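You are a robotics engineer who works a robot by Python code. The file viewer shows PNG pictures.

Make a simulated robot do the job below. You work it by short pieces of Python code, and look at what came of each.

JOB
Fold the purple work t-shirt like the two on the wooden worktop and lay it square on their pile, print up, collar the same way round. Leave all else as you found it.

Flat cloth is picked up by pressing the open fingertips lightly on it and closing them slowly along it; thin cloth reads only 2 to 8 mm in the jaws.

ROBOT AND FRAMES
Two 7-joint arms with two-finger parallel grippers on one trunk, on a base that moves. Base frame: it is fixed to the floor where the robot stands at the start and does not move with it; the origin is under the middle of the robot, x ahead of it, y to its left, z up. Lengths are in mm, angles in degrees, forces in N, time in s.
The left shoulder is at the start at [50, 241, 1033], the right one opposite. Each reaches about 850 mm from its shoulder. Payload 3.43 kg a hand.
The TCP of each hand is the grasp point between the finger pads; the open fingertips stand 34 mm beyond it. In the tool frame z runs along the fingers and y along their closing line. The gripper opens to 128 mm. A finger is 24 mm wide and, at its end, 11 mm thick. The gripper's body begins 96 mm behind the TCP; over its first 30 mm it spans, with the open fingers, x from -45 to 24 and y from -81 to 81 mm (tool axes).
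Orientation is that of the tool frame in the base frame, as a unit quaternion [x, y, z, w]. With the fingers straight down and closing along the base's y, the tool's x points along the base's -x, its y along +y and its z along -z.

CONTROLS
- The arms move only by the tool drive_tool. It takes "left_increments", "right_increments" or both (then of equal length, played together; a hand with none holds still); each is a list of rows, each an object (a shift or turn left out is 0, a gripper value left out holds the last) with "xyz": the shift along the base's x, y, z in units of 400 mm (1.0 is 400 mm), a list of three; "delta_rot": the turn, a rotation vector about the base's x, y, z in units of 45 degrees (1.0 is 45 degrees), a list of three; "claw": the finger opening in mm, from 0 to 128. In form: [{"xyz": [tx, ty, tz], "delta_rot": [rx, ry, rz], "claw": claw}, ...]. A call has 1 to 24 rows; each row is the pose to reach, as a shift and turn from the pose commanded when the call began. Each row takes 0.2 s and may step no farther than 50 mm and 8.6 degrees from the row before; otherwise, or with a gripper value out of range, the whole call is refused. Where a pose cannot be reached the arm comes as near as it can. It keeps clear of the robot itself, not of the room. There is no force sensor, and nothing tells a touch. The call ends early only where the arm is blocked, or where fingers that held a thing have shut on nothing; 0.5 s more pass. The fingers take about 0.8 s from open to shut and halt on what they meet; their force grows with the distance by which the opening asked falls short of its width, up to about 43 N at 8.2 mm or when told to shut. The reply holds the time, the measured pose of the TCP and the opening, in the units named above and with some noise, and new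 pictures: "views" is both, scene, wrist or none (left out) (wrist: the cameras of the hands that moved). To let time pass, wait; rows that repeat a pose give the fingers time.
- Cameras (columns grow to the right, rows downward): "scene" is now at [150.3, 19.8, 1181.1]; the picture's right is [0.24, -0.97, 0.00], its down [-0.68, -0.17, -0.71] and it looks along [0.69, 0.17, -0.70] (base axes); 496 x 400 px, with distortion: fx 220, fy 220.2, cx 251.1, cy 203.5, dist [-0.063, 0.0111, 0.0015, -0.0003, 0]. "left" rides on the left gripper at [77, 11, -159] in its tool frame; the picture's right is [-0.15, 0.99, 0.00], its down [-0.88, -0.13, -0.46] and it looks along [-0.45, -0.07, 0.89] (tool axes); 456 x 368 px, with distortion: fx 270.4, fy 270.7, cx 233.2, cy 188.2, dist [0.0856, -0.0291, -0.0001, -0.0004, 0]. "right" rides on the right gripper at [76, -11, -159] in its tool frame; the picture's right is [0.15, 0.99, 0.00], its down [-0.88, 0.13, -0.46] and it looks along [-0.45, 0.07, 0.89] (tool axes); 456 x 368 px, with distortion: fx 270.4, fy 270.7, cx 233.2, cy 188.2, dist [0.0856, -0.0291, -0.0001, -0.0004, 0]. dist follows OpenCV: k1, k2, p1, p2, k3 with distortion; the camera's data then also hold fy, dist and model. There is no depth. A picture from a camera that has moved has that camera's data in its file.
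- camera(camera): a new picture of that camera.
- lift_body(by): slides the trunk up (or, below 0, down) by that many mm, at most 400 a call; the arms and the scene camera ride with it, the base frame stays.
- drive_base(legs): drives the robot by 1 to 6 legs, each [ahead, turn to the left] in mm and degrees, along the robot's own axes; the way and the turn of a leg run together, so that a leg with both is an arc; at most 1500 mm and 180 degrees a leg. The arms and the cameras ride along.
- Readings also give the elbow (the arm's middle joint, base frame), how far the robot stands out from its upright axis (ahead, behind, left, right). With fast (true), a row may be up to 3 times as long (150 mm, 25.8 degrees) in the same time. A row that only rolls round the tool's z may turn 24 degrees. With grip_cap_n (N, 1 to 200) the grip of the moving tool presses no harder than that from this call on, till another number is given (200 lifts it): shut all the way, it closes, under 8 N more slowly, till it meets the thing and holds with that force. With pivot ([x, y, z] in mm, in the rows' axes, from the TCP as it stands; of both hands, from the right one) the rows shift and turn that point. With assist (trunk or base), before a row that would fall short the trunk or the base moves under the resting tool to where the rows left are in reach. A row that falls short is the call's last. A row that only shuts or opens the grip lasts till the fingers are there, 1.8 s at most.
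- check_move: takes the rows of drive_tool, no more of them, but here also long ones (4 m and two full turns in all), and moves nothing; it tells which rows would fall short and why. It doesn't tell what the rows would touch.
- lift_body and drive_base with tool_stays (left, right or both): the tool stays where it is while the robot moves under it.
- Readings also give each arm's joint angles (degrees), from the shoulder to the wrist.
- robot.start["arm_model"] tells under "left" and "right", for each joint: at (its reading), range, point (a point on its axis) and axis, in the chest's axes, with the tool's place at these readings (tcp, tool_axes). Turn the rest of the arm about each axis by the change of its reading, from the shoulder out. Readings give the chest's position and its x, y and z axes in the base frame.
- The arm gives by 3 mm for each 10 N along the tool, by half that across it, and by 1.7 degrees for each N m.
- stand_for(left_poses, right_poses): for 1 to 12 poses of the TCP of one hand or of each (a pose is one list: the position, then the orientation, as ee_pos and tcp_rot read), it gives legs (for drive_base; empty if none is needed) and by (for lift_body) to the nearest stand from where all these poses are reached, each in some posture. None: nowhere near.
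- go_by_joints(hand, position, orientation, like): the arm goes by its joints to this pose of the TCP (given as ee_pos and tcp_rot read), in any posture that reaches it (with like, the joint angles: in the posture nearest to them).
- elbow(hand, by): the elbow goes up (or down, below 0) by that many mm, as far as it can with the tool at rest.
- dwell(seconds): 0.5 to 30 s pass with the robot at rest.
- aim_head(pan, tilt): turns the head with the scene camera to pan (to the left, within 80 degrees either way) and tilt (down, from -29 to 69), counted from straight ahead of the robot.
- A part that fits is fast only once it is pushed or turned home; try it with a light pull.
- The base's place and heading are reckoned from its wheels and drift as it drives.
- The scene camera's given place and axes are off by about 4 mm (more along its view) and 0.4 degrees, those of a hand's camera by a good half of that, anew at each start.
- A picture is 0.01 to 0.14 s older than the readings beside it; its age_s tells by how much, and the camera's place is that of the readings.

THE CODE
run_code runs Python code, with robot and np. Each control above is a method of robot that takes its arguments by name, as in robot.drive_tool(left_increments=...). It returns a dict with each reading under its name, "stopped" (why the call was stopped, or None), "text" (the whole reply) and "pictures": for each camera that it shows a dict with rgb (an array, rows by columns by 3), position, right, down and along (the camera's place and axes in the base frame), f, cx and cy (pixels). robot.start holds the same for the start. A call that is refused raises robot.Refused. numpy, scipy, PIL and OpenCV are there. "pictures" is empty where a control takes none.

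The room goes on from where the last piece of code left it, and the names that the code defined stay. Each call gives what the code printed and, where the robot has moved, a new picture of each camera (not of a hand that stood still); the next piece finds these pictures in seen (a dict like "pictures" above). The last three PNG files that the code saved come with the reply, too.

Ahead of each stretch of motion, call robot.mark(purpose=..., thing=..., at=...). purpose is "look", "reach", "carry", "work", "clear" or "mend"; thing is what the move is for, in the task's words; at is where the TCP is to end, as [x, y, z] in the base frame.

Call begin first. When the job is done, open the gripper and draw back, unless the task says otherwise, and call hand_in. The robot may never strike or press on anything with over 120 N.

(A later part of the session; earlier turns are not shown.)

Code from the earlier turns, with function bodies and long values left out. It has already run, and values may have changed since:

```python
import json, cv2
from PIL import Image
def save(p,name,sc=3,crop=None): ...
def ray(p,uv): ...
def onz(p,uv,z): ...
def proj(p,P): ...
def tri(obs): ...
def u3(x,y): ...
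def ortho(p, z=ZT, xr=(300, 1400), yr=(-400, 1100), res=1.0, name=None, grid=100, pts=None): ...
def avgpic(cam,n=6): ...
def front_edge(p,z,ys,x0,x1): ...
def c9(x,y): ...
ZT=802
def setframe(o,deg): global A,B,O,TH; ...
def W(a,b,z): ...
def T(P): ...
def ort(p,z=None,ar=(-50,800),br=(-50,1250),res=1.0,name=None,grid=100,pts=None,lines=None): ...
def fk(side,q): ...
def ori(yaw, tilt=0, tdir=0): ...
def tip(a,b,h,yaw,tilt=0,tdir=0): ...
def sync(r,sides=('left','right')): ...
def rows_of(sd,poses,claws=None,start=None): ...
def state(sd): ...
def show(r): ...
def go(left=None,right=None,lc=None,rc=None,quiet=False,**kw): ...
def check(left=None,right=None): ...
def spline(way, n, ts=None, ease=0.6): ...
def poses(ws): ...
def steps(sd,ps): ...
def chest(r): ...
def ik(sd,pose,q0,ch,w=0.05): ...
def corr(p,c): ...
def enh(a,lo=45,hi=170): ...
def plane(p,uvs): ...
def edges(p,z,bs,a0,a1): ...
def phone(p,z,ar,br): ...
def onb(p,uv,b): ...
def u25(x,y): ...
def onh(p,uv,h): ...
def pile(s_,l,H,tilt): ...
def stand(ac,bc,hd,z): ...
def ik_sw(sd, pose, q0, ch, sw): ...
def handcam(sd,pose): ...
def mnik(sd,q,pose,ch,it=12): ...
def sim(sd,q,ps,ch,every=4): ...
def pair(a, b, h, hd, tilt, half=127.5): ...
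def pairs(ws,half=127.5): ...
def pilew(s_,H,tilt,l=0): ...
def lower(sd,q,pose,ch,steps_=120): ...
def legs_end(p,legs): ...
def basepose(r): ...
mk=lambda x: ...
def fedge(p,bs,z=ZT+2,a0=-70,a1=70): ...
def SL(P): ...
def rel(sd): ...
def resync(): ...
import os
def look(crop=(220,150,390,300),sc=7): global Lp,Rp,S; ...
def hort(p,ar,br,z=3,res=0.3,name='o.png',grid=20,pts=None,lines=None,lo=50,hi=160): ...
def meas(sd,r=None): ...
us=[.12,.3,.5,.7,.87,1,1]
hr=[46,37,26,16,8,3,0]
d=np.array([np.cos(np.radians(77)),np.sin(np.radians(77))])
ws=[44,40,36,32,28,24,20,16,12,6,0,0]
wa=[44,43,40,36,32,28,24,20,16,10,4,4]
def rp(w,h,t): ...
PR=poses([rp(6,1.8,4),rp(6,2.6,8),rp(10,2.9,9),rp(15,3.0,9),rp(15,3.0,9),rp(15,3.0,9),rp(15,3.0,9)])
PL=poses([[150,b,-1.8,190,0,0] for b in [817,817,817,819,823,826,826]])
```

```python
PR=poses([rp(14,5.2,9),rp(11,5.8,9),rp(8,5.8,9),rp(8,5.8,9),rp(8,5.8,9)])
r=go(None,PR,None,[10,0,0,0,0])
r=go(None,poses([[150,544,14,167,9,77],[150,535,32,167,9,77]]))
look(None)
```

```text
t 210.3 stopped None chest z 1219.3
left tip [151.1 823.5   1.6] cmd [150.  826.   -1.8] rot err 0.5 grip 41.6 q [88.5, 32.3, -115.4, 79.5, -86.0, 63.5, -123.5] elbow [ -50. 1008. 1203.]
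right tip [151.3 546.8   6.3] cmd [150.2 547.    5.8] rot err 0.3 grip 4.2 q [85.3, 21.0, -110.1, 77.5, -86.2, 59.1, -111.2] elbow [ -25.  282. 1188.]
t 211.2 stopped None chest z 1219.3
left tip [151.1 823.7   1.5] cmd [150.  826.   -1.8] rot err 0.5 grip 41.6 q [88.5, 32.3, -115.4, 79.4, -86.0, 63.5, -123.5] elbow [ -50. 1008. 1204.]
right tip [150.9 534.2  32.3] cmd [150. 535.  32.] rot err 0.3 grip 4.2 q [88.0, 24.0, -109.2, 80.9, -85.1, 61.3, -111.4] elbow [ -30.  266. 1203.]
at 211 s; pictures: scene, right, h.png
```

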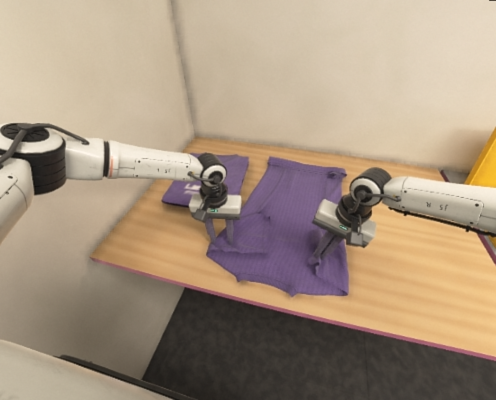

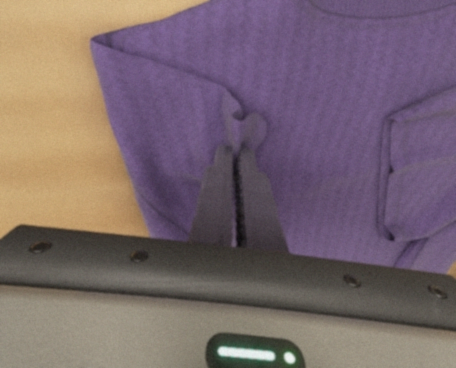

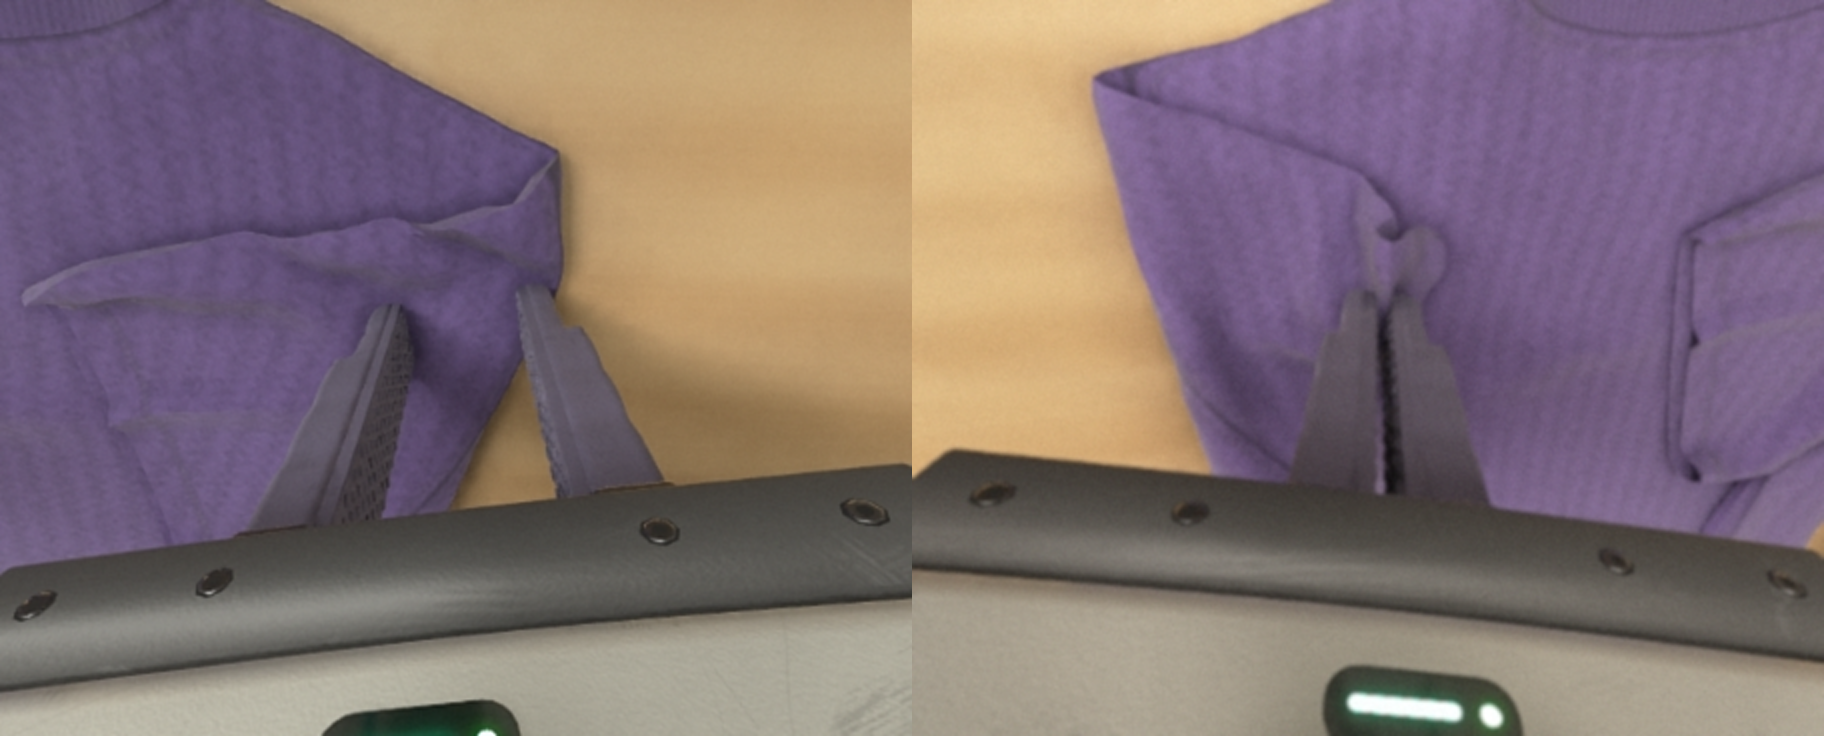

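```python
Lp=avgpic('left',8);Rp=avgpic('right',8);S=avgpic('scene',8)
hort(Lp,(40,320),(620,880),name='a1.png',res=0.32,z=4);hort(Rp,(40,320),(620,880),name='a2.png',res=0.32,z=4)
Image.fromarray(np.hstack([np.array(Image.open('a1.png')),np.array(Image.open('a2.png'))])).save('o.png')
os.remove('a1.png');os.remove('a2.png')
a=enh(Lp['rgb'][80:290,0:200],60,160);b_=enh(Rp['rgb'][70:280,330:456],60,160)
Image.fromarray(np.hstack([cv2.resize(a,None,fx=5,fy=5,interpolation=cv2.INTER_CUBIC),cv2.resize(b_,None,fx=5,fy=5,interpolation=cv2.INTER_CUBIC)])).save('h.png')
ort(S,z=ZT+2,ar=(-40,720),br=(350,900),res=0.7,name='o2.png',grid=50);
```

```text
at 211 s; pictures: o.png, h.png, o2.png
```

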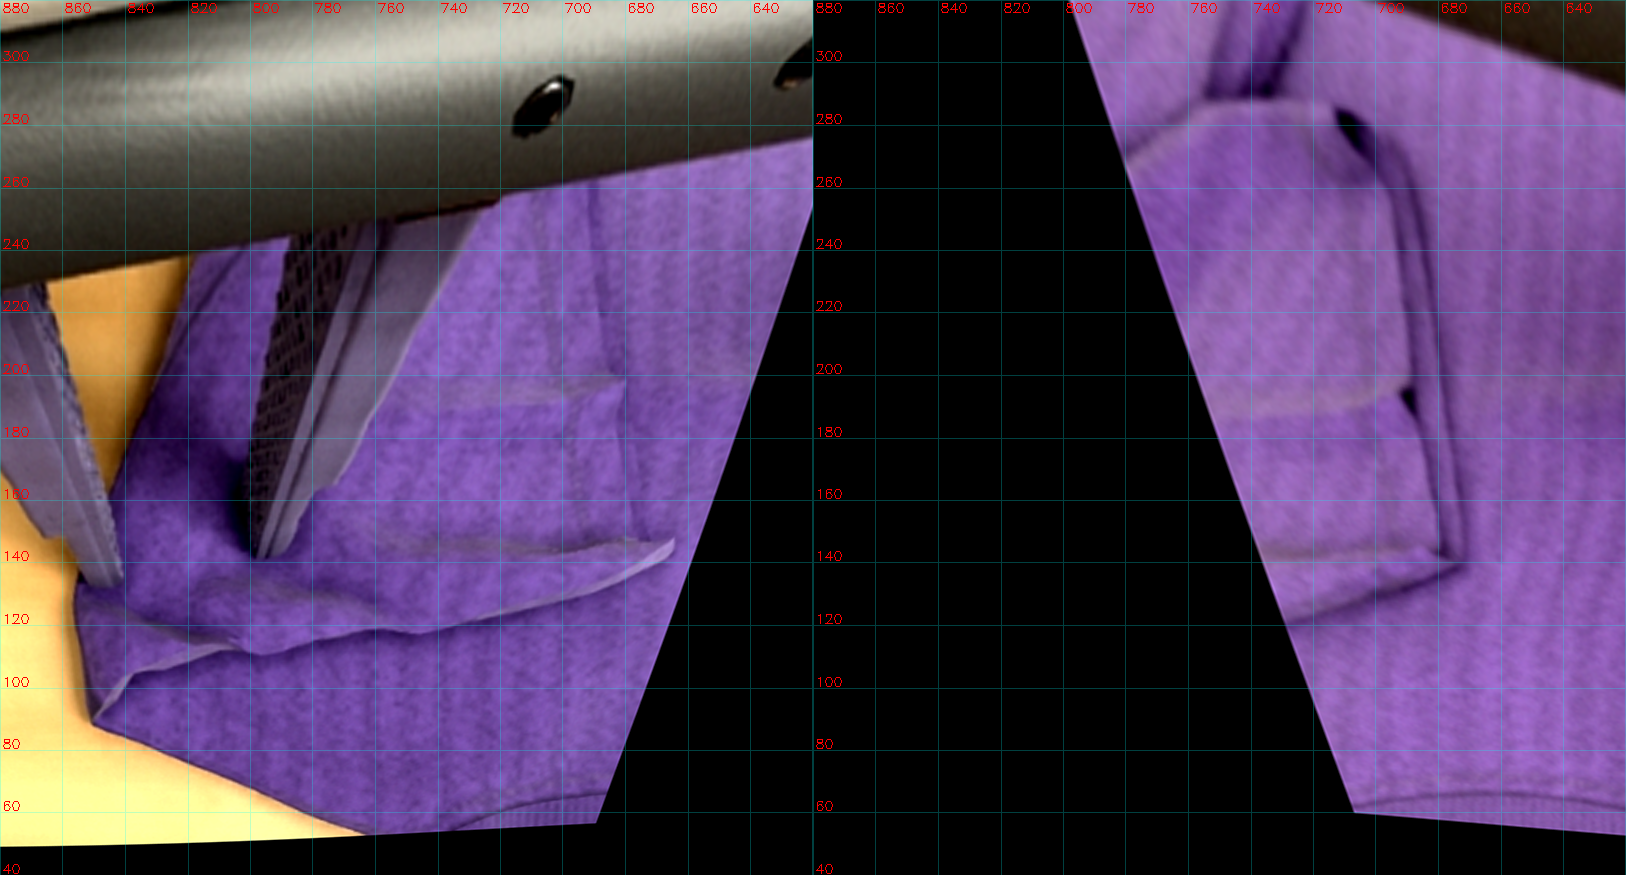

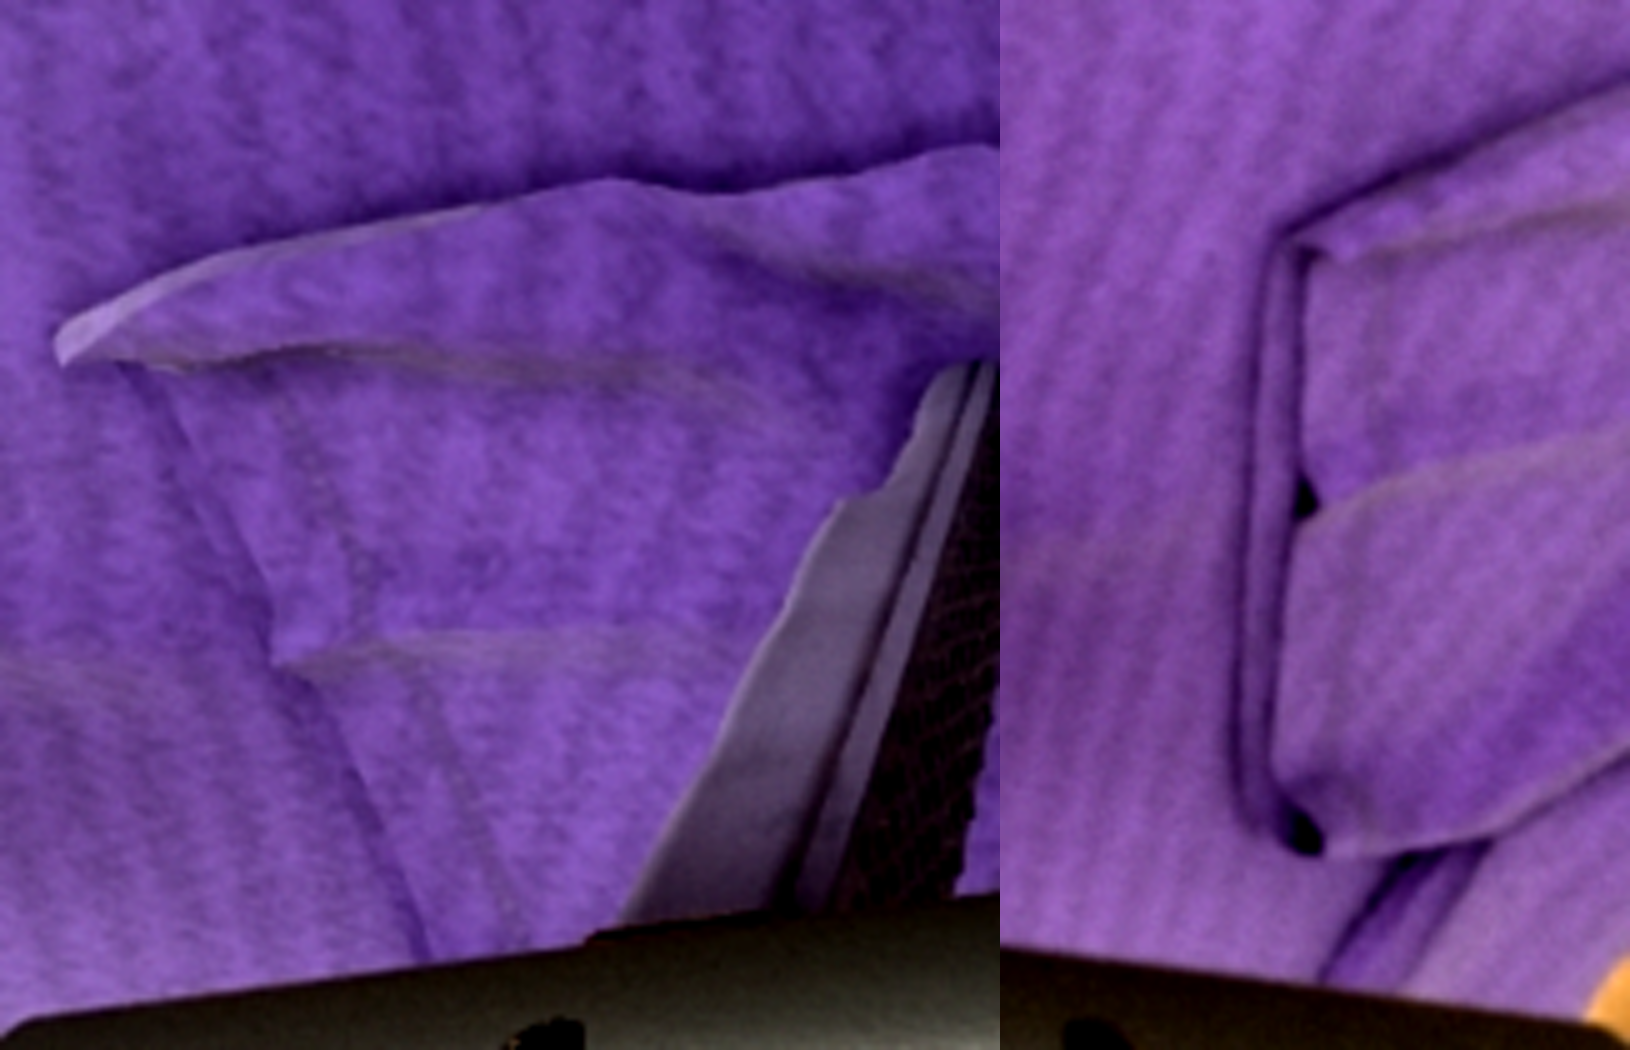

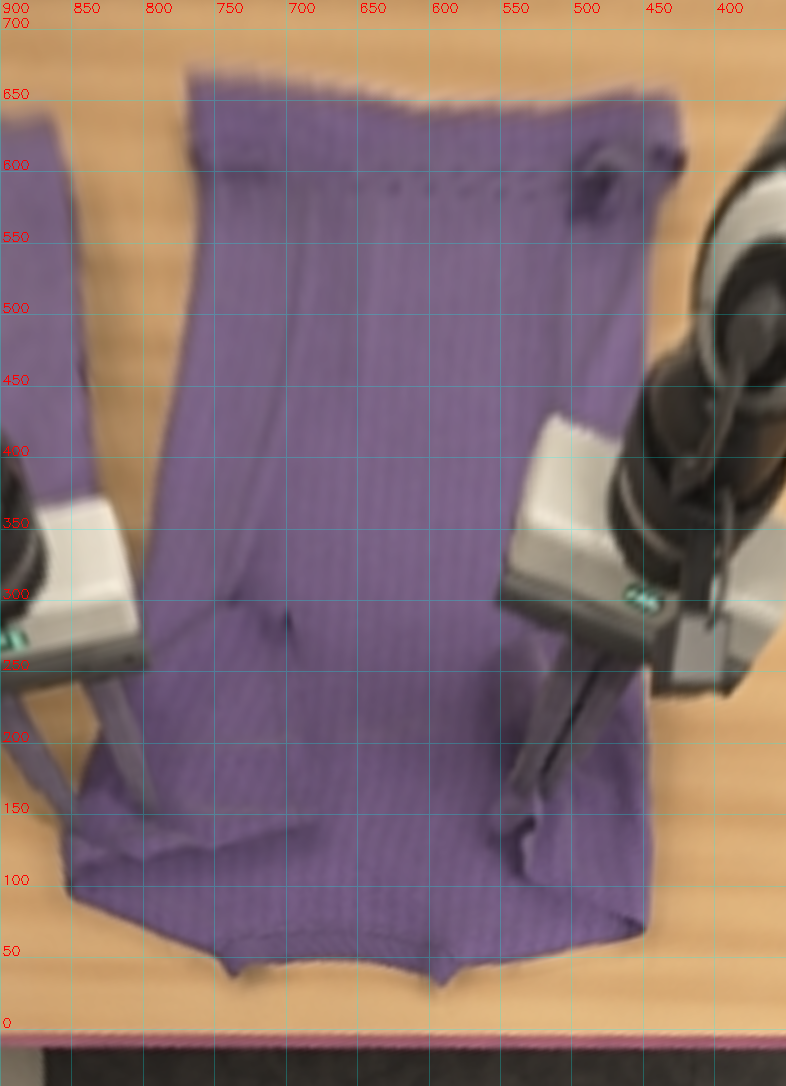

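```python
robot.mark(purpose='mend',thing='left sleeve of the purple t-shirt',at=tip(137,692,4,280)[0].tolist())
cl=state('left');cr=state('right')
wl=spline([[*cl,190,0,0],[150,822,14,197,0,0],[143,760,40,240,0,0],[137,692,34,280,0,0]],13,ts=[0,.12,.55,1],ease=.25)
wr=spline([[*cr,167,9,77],[152,480,82,167,17,77],[156,412,90,167,25,77]],13,ease=.5)
PL,PR=poses(wl),poses(wr);print(steps('left',PL),steps('right',PR))
c=check(PL,PR)
if 'fall short' not in c['text'] and max(steps('left',PL)[1],steps('right',PR)[1])<8.6:
    r=go(PL,PR,[42,42]+[34]*11,None)
    look((190,140,380,320),6)
    hort(Lp,(60,240),(620,820),res=0.2,z=4);
```

```text
(np.float64(15.925221577046361), np.float64(9.510940164086852)) (np.float64(13.63280801199486), np.float64(1.576283748959783))
every row is in reach
at 211 s; pictures: scene
```

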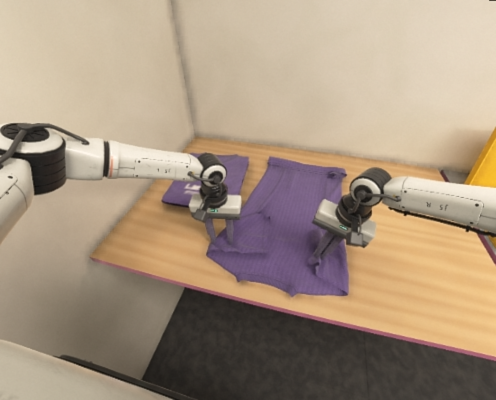

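```python
wl=spline([[*cl,190,0,0],[150,822,14,199,0,0],[143,760,40,240,0,0],[137,692,34,280,0,0]],13,ts=[0,.12,.55,1],ease=.1)
PL=poses(wl);print(steps('left',PL),steps('right',PR))
r=go(PL,PR,[42,42]+[34]*11,None)
look((190,140,380,320),6)
hort(Lp,(60,240),(620,820),res=0.2,z=4);
```

```text
(np.float64(14.789005328755799), np.float64(8.043589298476252)) (np.float64(13.63280801199486), np.float64(1.576283748959783))
t 214.4 stopped None chest z 1219.8
left tip [137.7 691.6  34.5] cmd [137. 692.  34.] rot err 0.3 grip 34.4 q [92.4, 15.0, -115.5, 77.3, -81.5, 66.4, -20.1] elbow [ -17.  921. 1224.]
right tip [157.2 411.4  90. ] cmd [156. 412.  90.] rot err 0.2 grip 4.0 q [87.2, 52.1, -100.9, 88.3, -72.7, 58.8, -137.6] elbow [-114.  142. 1206.]
at 215 s; pictures: scene, right, left, z.png, h.png, o.png
```

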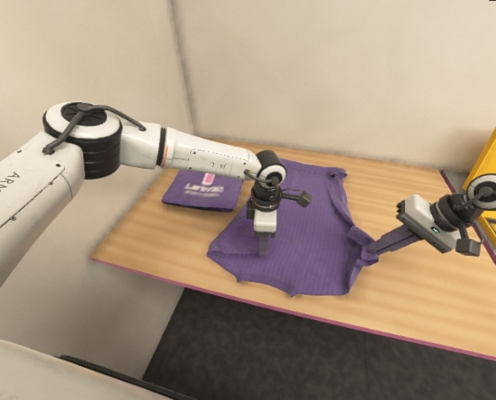

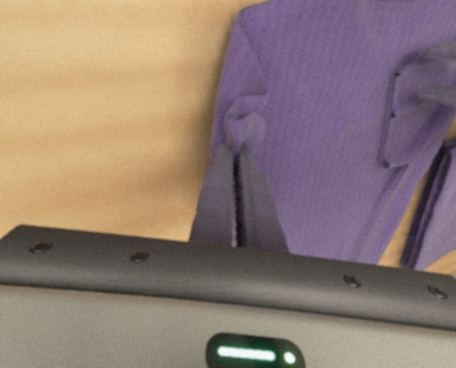

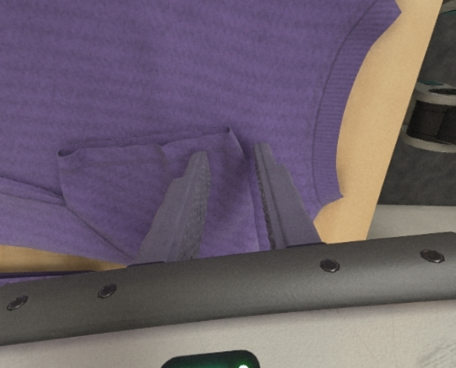

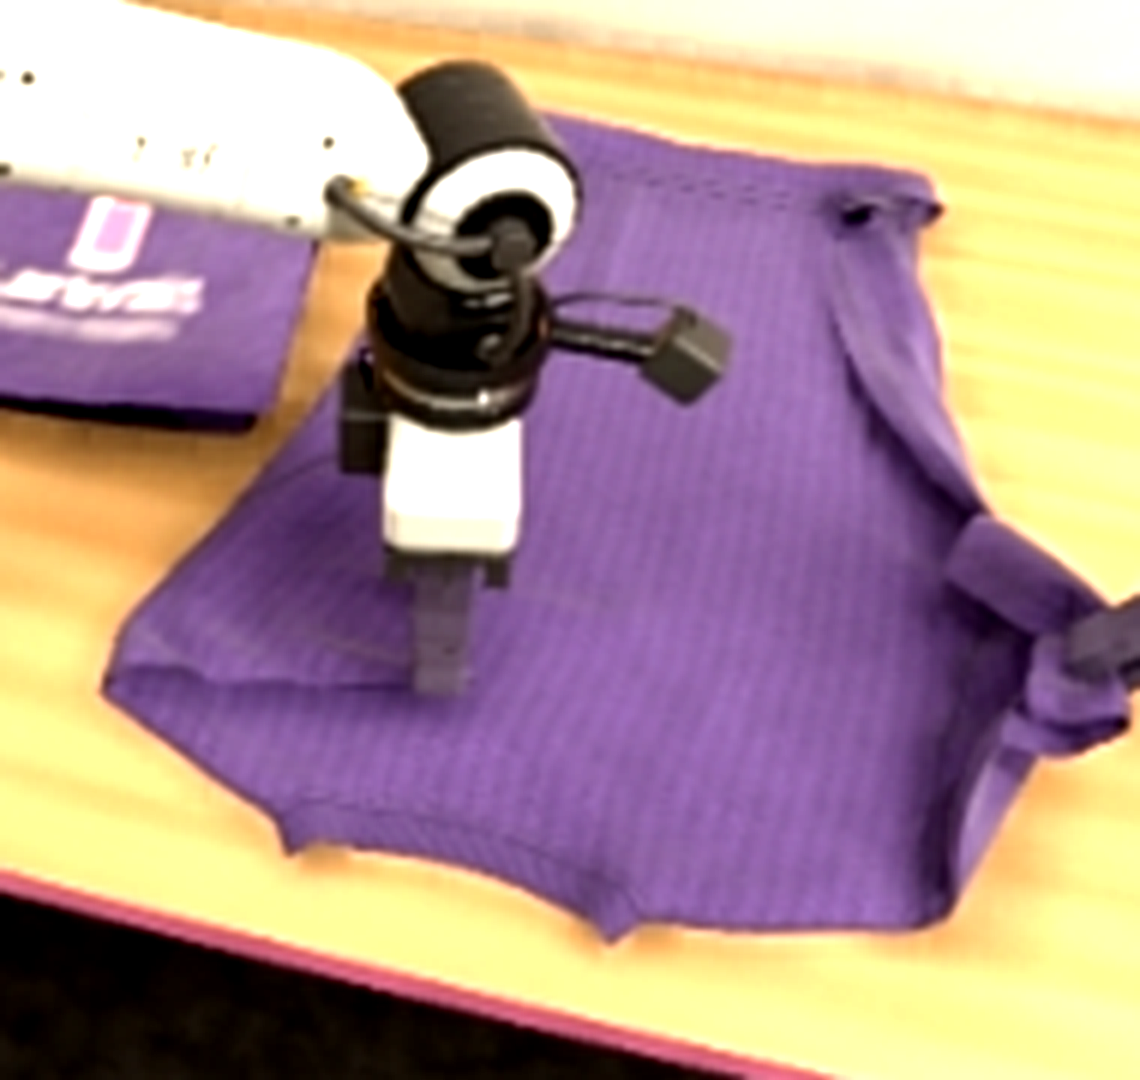

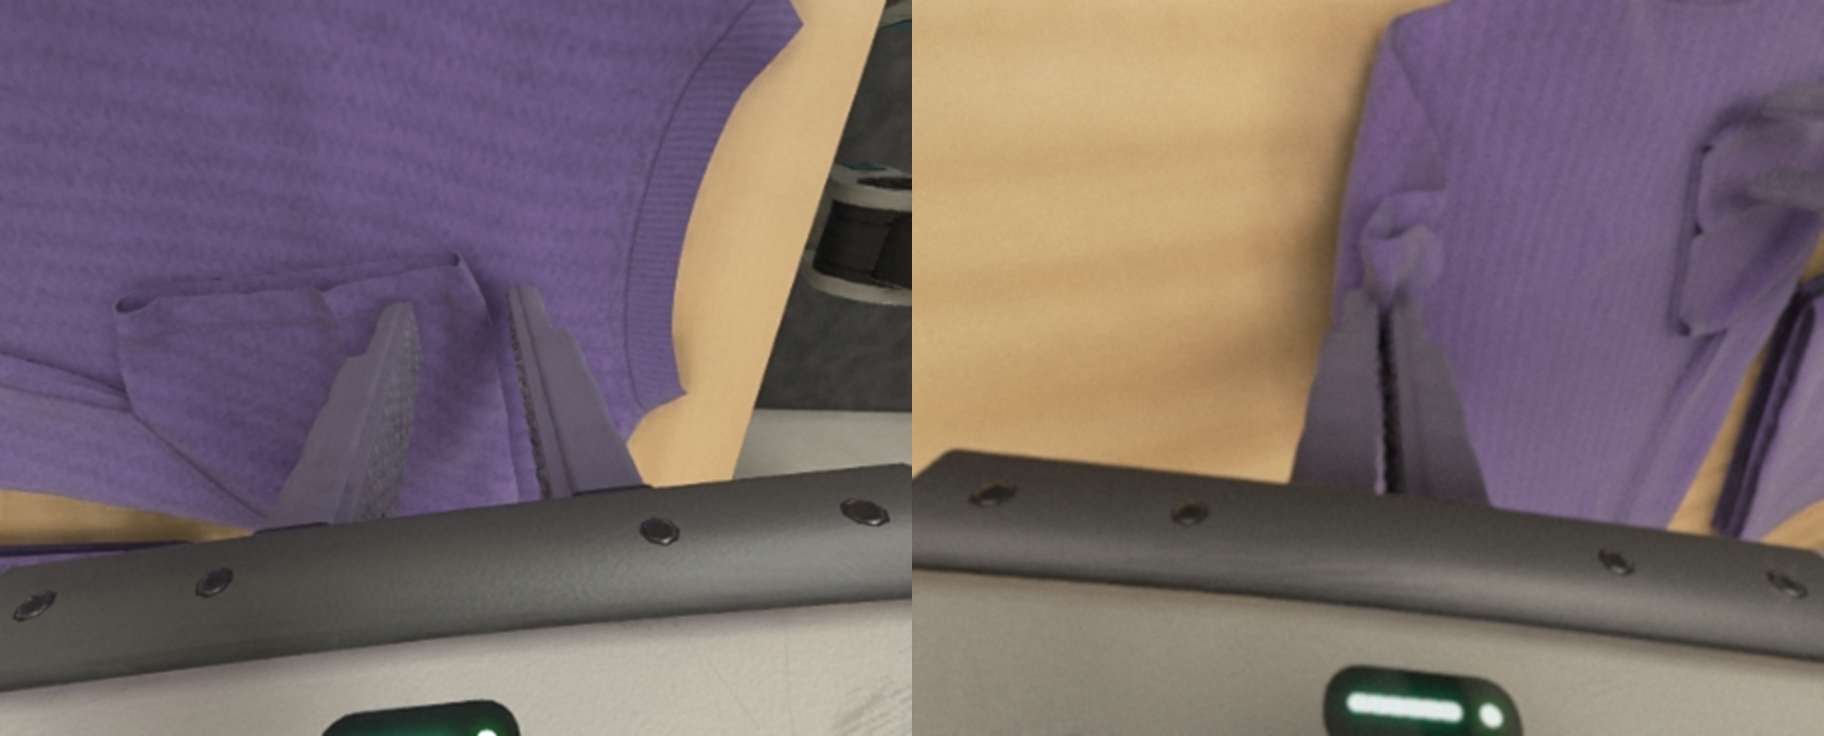

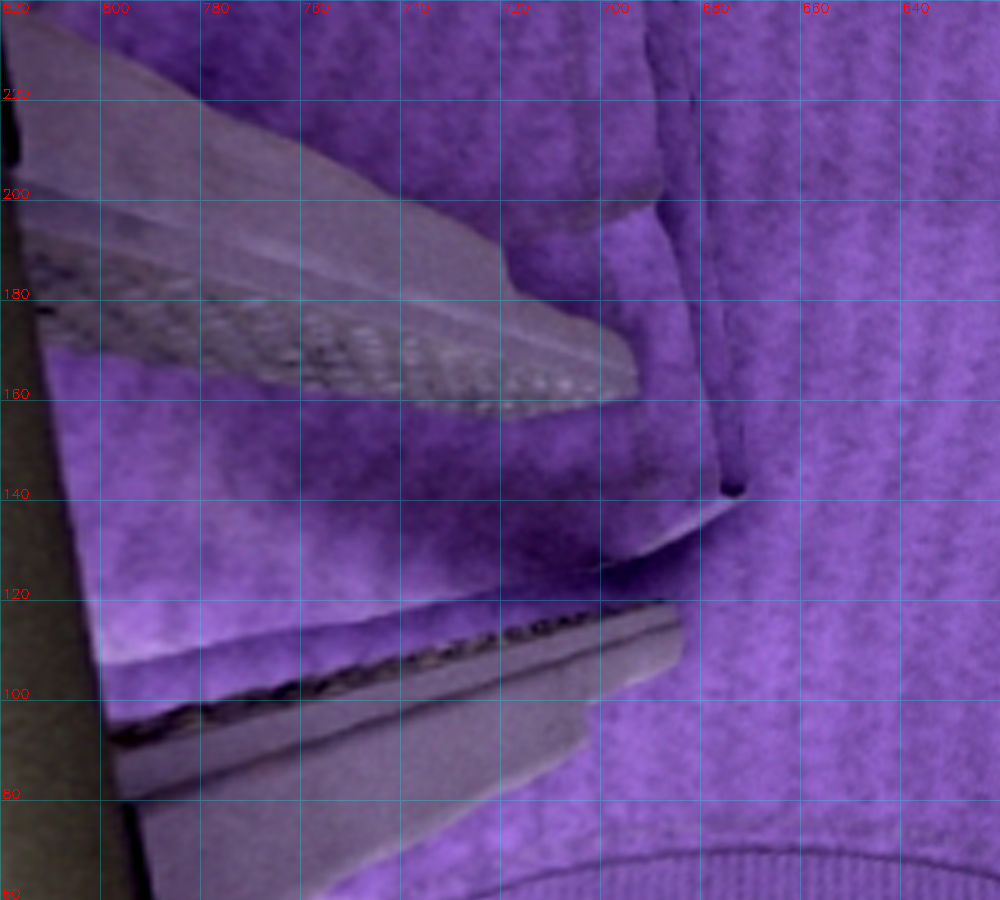

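```python
e=np.array([np.cos(np.radians(15)),np.sin(np.radians(15))])
def lp(w,h): 
    c_=np.array([140,697])+e*(40-w)/2
    return [c_[0],c_[1],h,285,1.2,15]
PL=poses([[138,694,22,283,.6,15],[139.5,696,9,285,1.2,15],lp(40,3),lp(40,0.2)])
r=go(PL,None,[38,40,40,40],None)
ws=[36,32,28,24,20,16,12,6,0,0];wa=[39,35,31,27,23,19,15,10,5,4]
r=go(poses([lp(w,0.2+(40-w)*0.02) for w in wa]),None,ws,None)
look(None)
```

```text
t 215.9 stopped None chest z 1219.9
left tip [140.5 696.6   1.7] cmd [140.  697.    0.2] rot err 0.1 grip 40.4 q [89.3, 14.4, -117.5, 75.8, -84.7, 62.8, -14.4] elbow [ -17.  917. 1207.]
right tip [156.9 411.3  90.1] cmd [156. 412.  90.] rot err 0.3 grip 4.0 q [87.2, 52.1, -100.9, 88.3, -72.7, 58.8, -137.6] elbow [-114.  142. 1206.]
t 218.6 stopped None chest z 1219.8
left tip [156.9 701.3   2.3] cmd [157.4 701.7   0.9] rot err 0.3 grip 6.0 q [88.5, 13.9, -116.6, 71.5, -83.5, 63.4, -18.4] elbow [ -16.  915. 1203.]
right tip [156.9 411.3  90. ] cmd [156. 412.  90.] rot err 0.3 grip 4.0 q [87.2, 52.1, -100.9, 88.3, -72.7, 58.8, -137.6] elbow [-114.  142. 1206.]
at 219 s; pictures: scene, left, h.png
```

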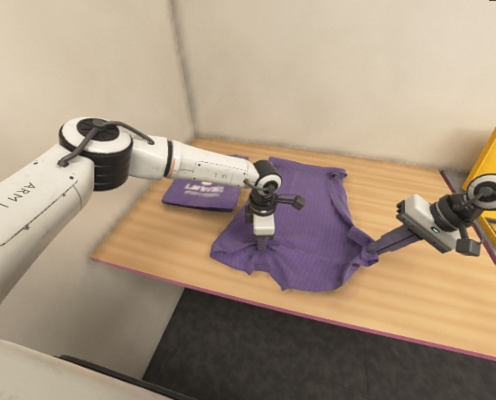

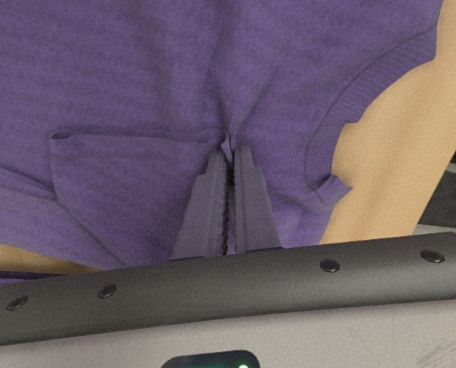

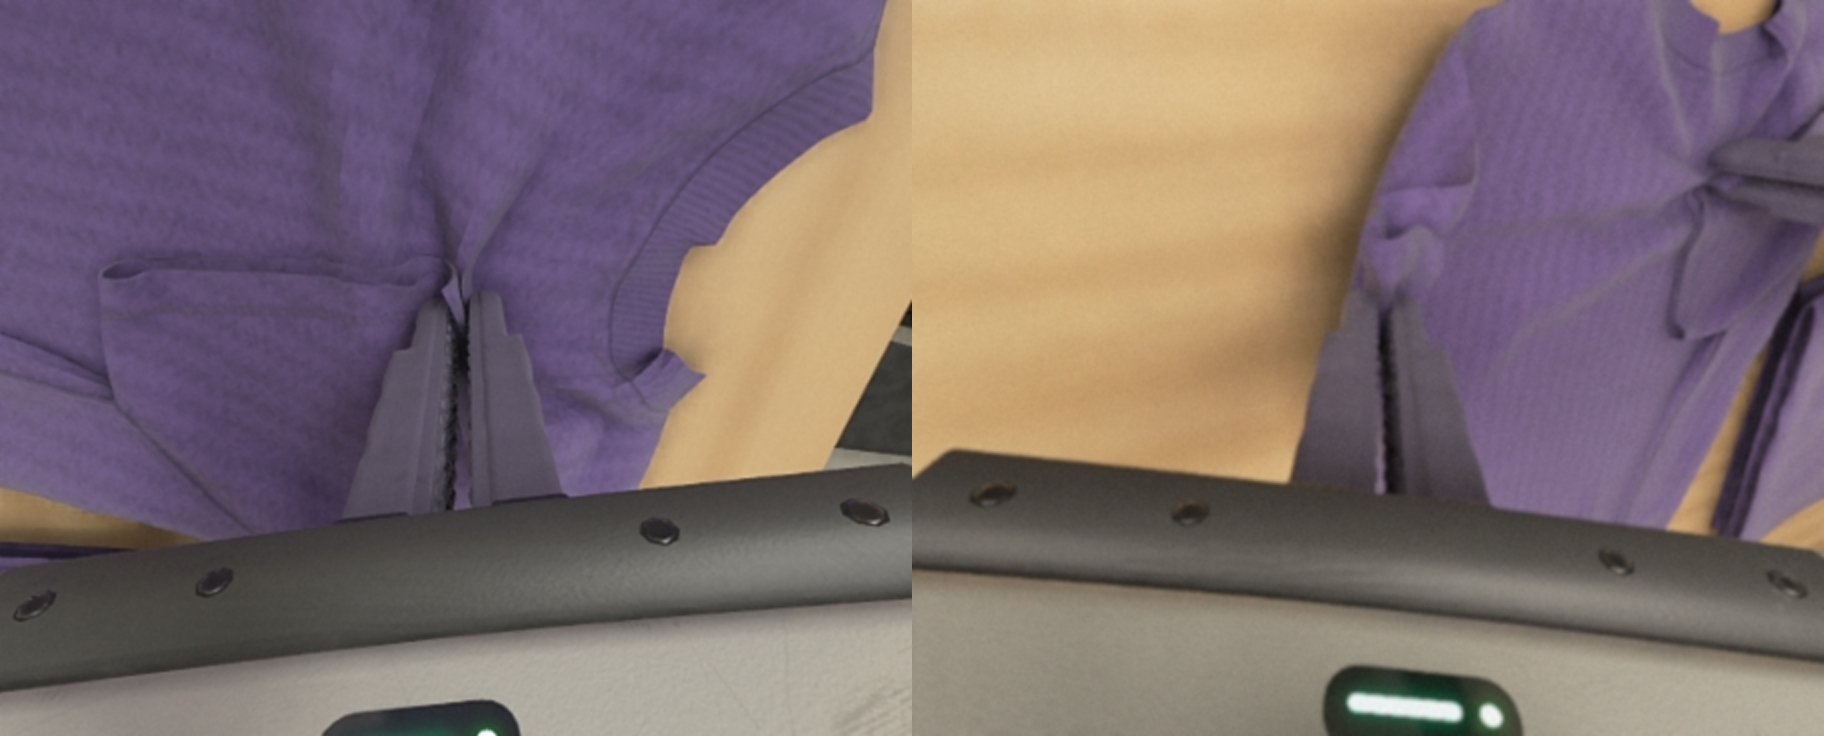

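```python
def lp(w,h,t=1.2): 
    c_=np.array([140,697])+e*(40-w)/2
    return [c_[0],c_[1],h,285,t,15]
ws=[14,20,26,32,38,42,42,42];wa=[6,10,16,22,28,35,41,42]
r=go(poses([lp(w,0.0,2.0) for w in wa]),None,ws,None)
look(None)
hort(Lp,(60,240),(620,820),res=0.2,z=4);
```

```text
t 222.4 stopped None chest z 1219.0
left tip [139.6 696.8   1.7] cmd [139.  696.7   0. ] rot err 0.2 grip 41.8 q [90.5, 14.3, -119.0, 77.5, -85.1, 61.5, -12.7] elbow [ -16.  917. 1212.]
right tip [157.  411.3  90. ] cmd [156. 412.  90.] rot err 0.3 grip 4.0 q [87.3, 52.1, -100.9, 88.3, -72.7, 58.9, -137.6] elbow [-114.  142. 1205.]
at 222 s; pictures: scene, left, h.png, o.png
```

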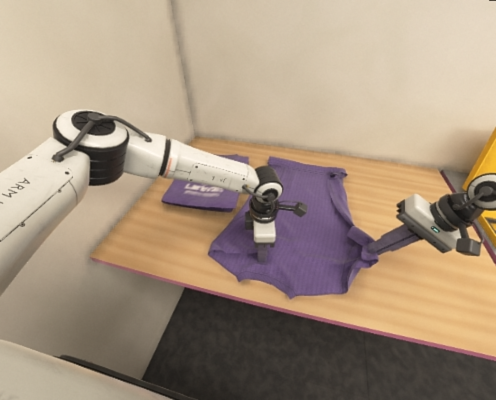

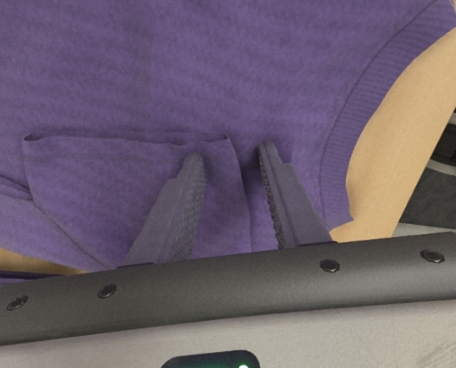

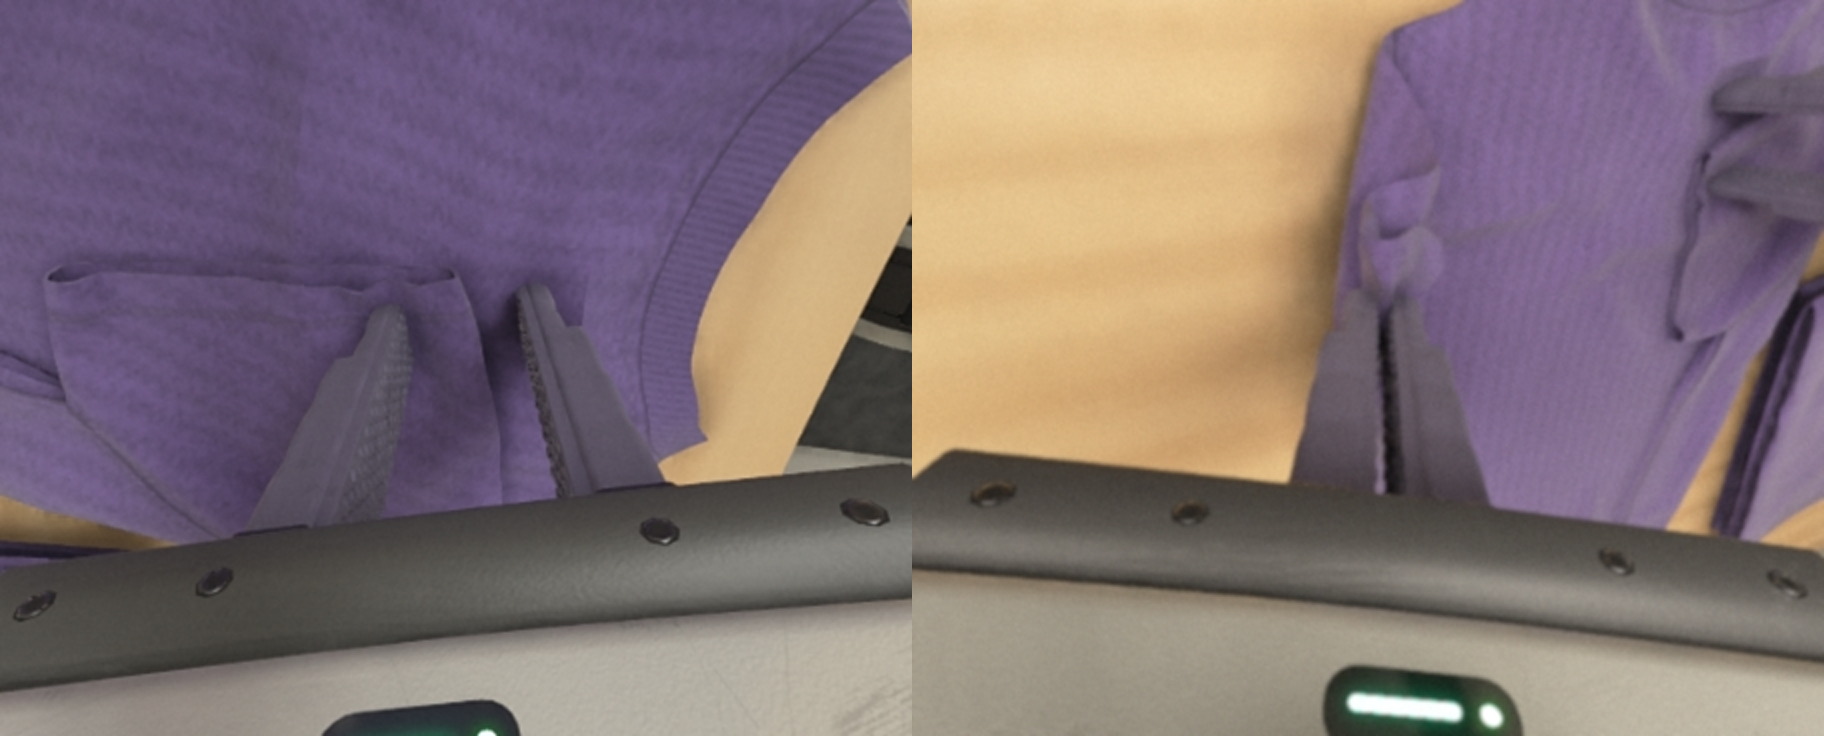

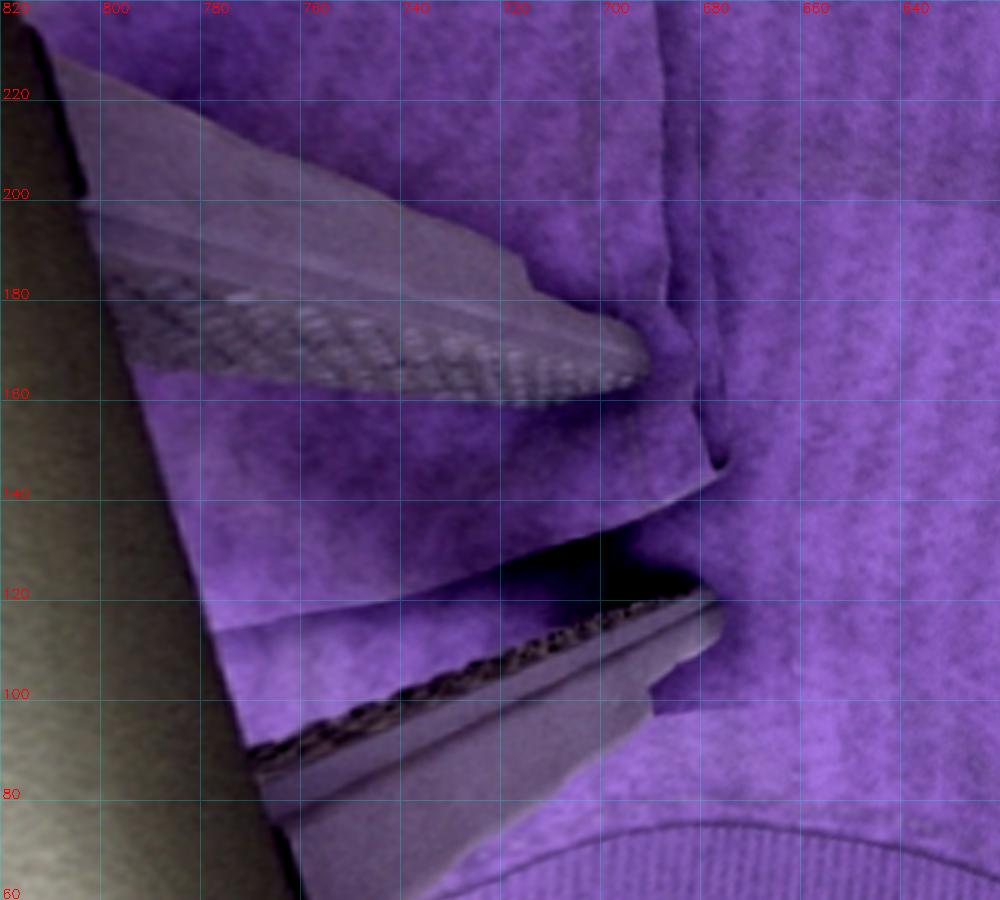

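```python
Lp=avgpic('left',8);Rp=avgpic('right',8)
a=enh(Lp['rgb'][115:215,180:290],50,150);b_=enh(Rp['rgb'][35:135,370:456],50,150)
Image.fromarray(np.hstack([cv2.resize(a,None,fx=9,fy=9,interpolation=cv2.INTER_CUBIC),cv2.resize(b_,None,fx=9,fy=9,interpolation=cv2.INTER_CUBIC)])).save('h.png')
X,er=tri([(Lp,np.array([228,137.5])),(Rp,np.array([398.5,78.5]))]);print(T(X)[0]-[0,0,ZT],er)
X,er=tri([(Lp,np.array([24,139.])),(Rp,np.array([385,168]))]);print(T(X)[0]-[0,0,ZT],er)
```

```text
[145.01390484 674.53945829   9.9       ] [array([0.1, 0.1]), array([-0. ,  0.1])]
[277.08781157 692.39731821  15.4       ] [array([ 6.8, -0.1]), array([0.7, 2.2])]
at 222 s; pictures: h.png
```

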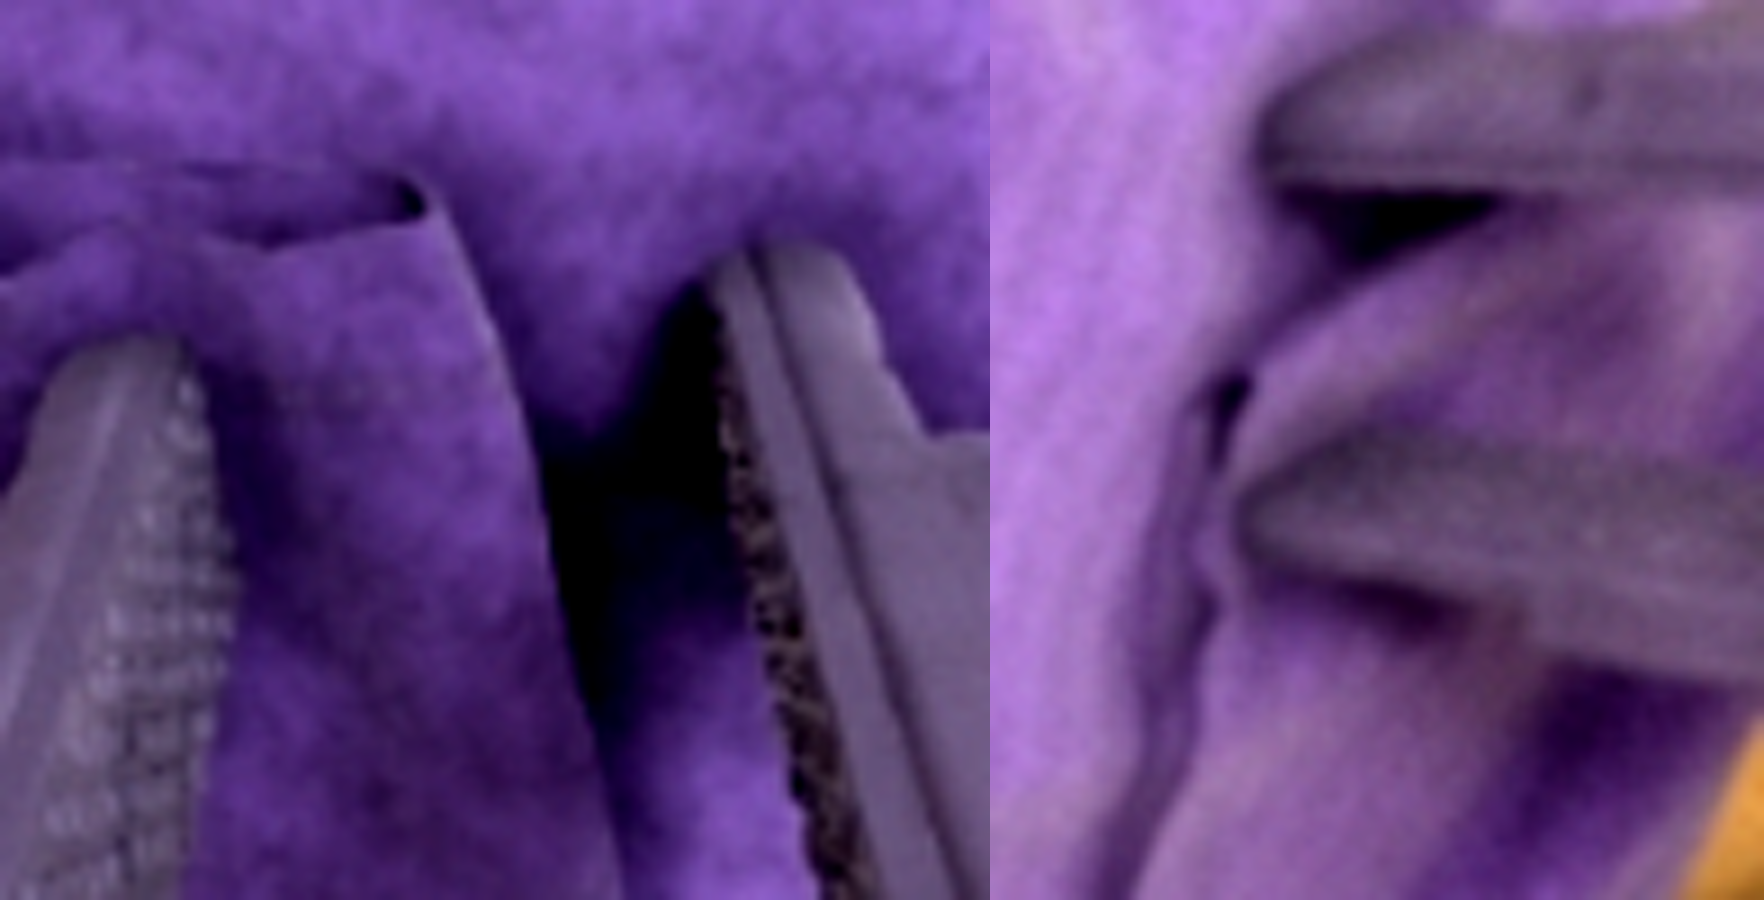

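```python
def lp2(w,press=1.2,gap=2.8):
    t=min(9,np.degrees(np.arcsin(gap/(w+9))));c_=np.array([140,697])+e*(40-w)/2
    return [c_[0],c_[1],2.0-press+(w/2+9)*np.sin(np.radians(t)),285,-t,15]
ws=[42,38,33,28,23,18,13,6,0,0];wa=[42,42,38,33,28,23,18,12,6,4]
r=go(poses([lp2(w) for w in wa]),None,ws,None)
look(None)
```

```text
t 225.0 stopped None chest z 1219.0
left tip [156.3 700.7   3.9] cmd [157.4 701.7   2.5] rot err 0.1 grip 4.0 q [84.8, 9.9, -112.8, 55.4, -72.3, 72.6, -33.2] elbow [ -15.  893. 1183.]
right tip [157.  411.3  90. ] cmd [156. 412.  90.] rot err 0.3 grip 4.0 q [87.3, 52.1, -100.9, 88.3, -72.7, 58.9, -137.5] elbow [-114.  142. 1205.]
at 225 s; pictures: scene, left, h.png
```

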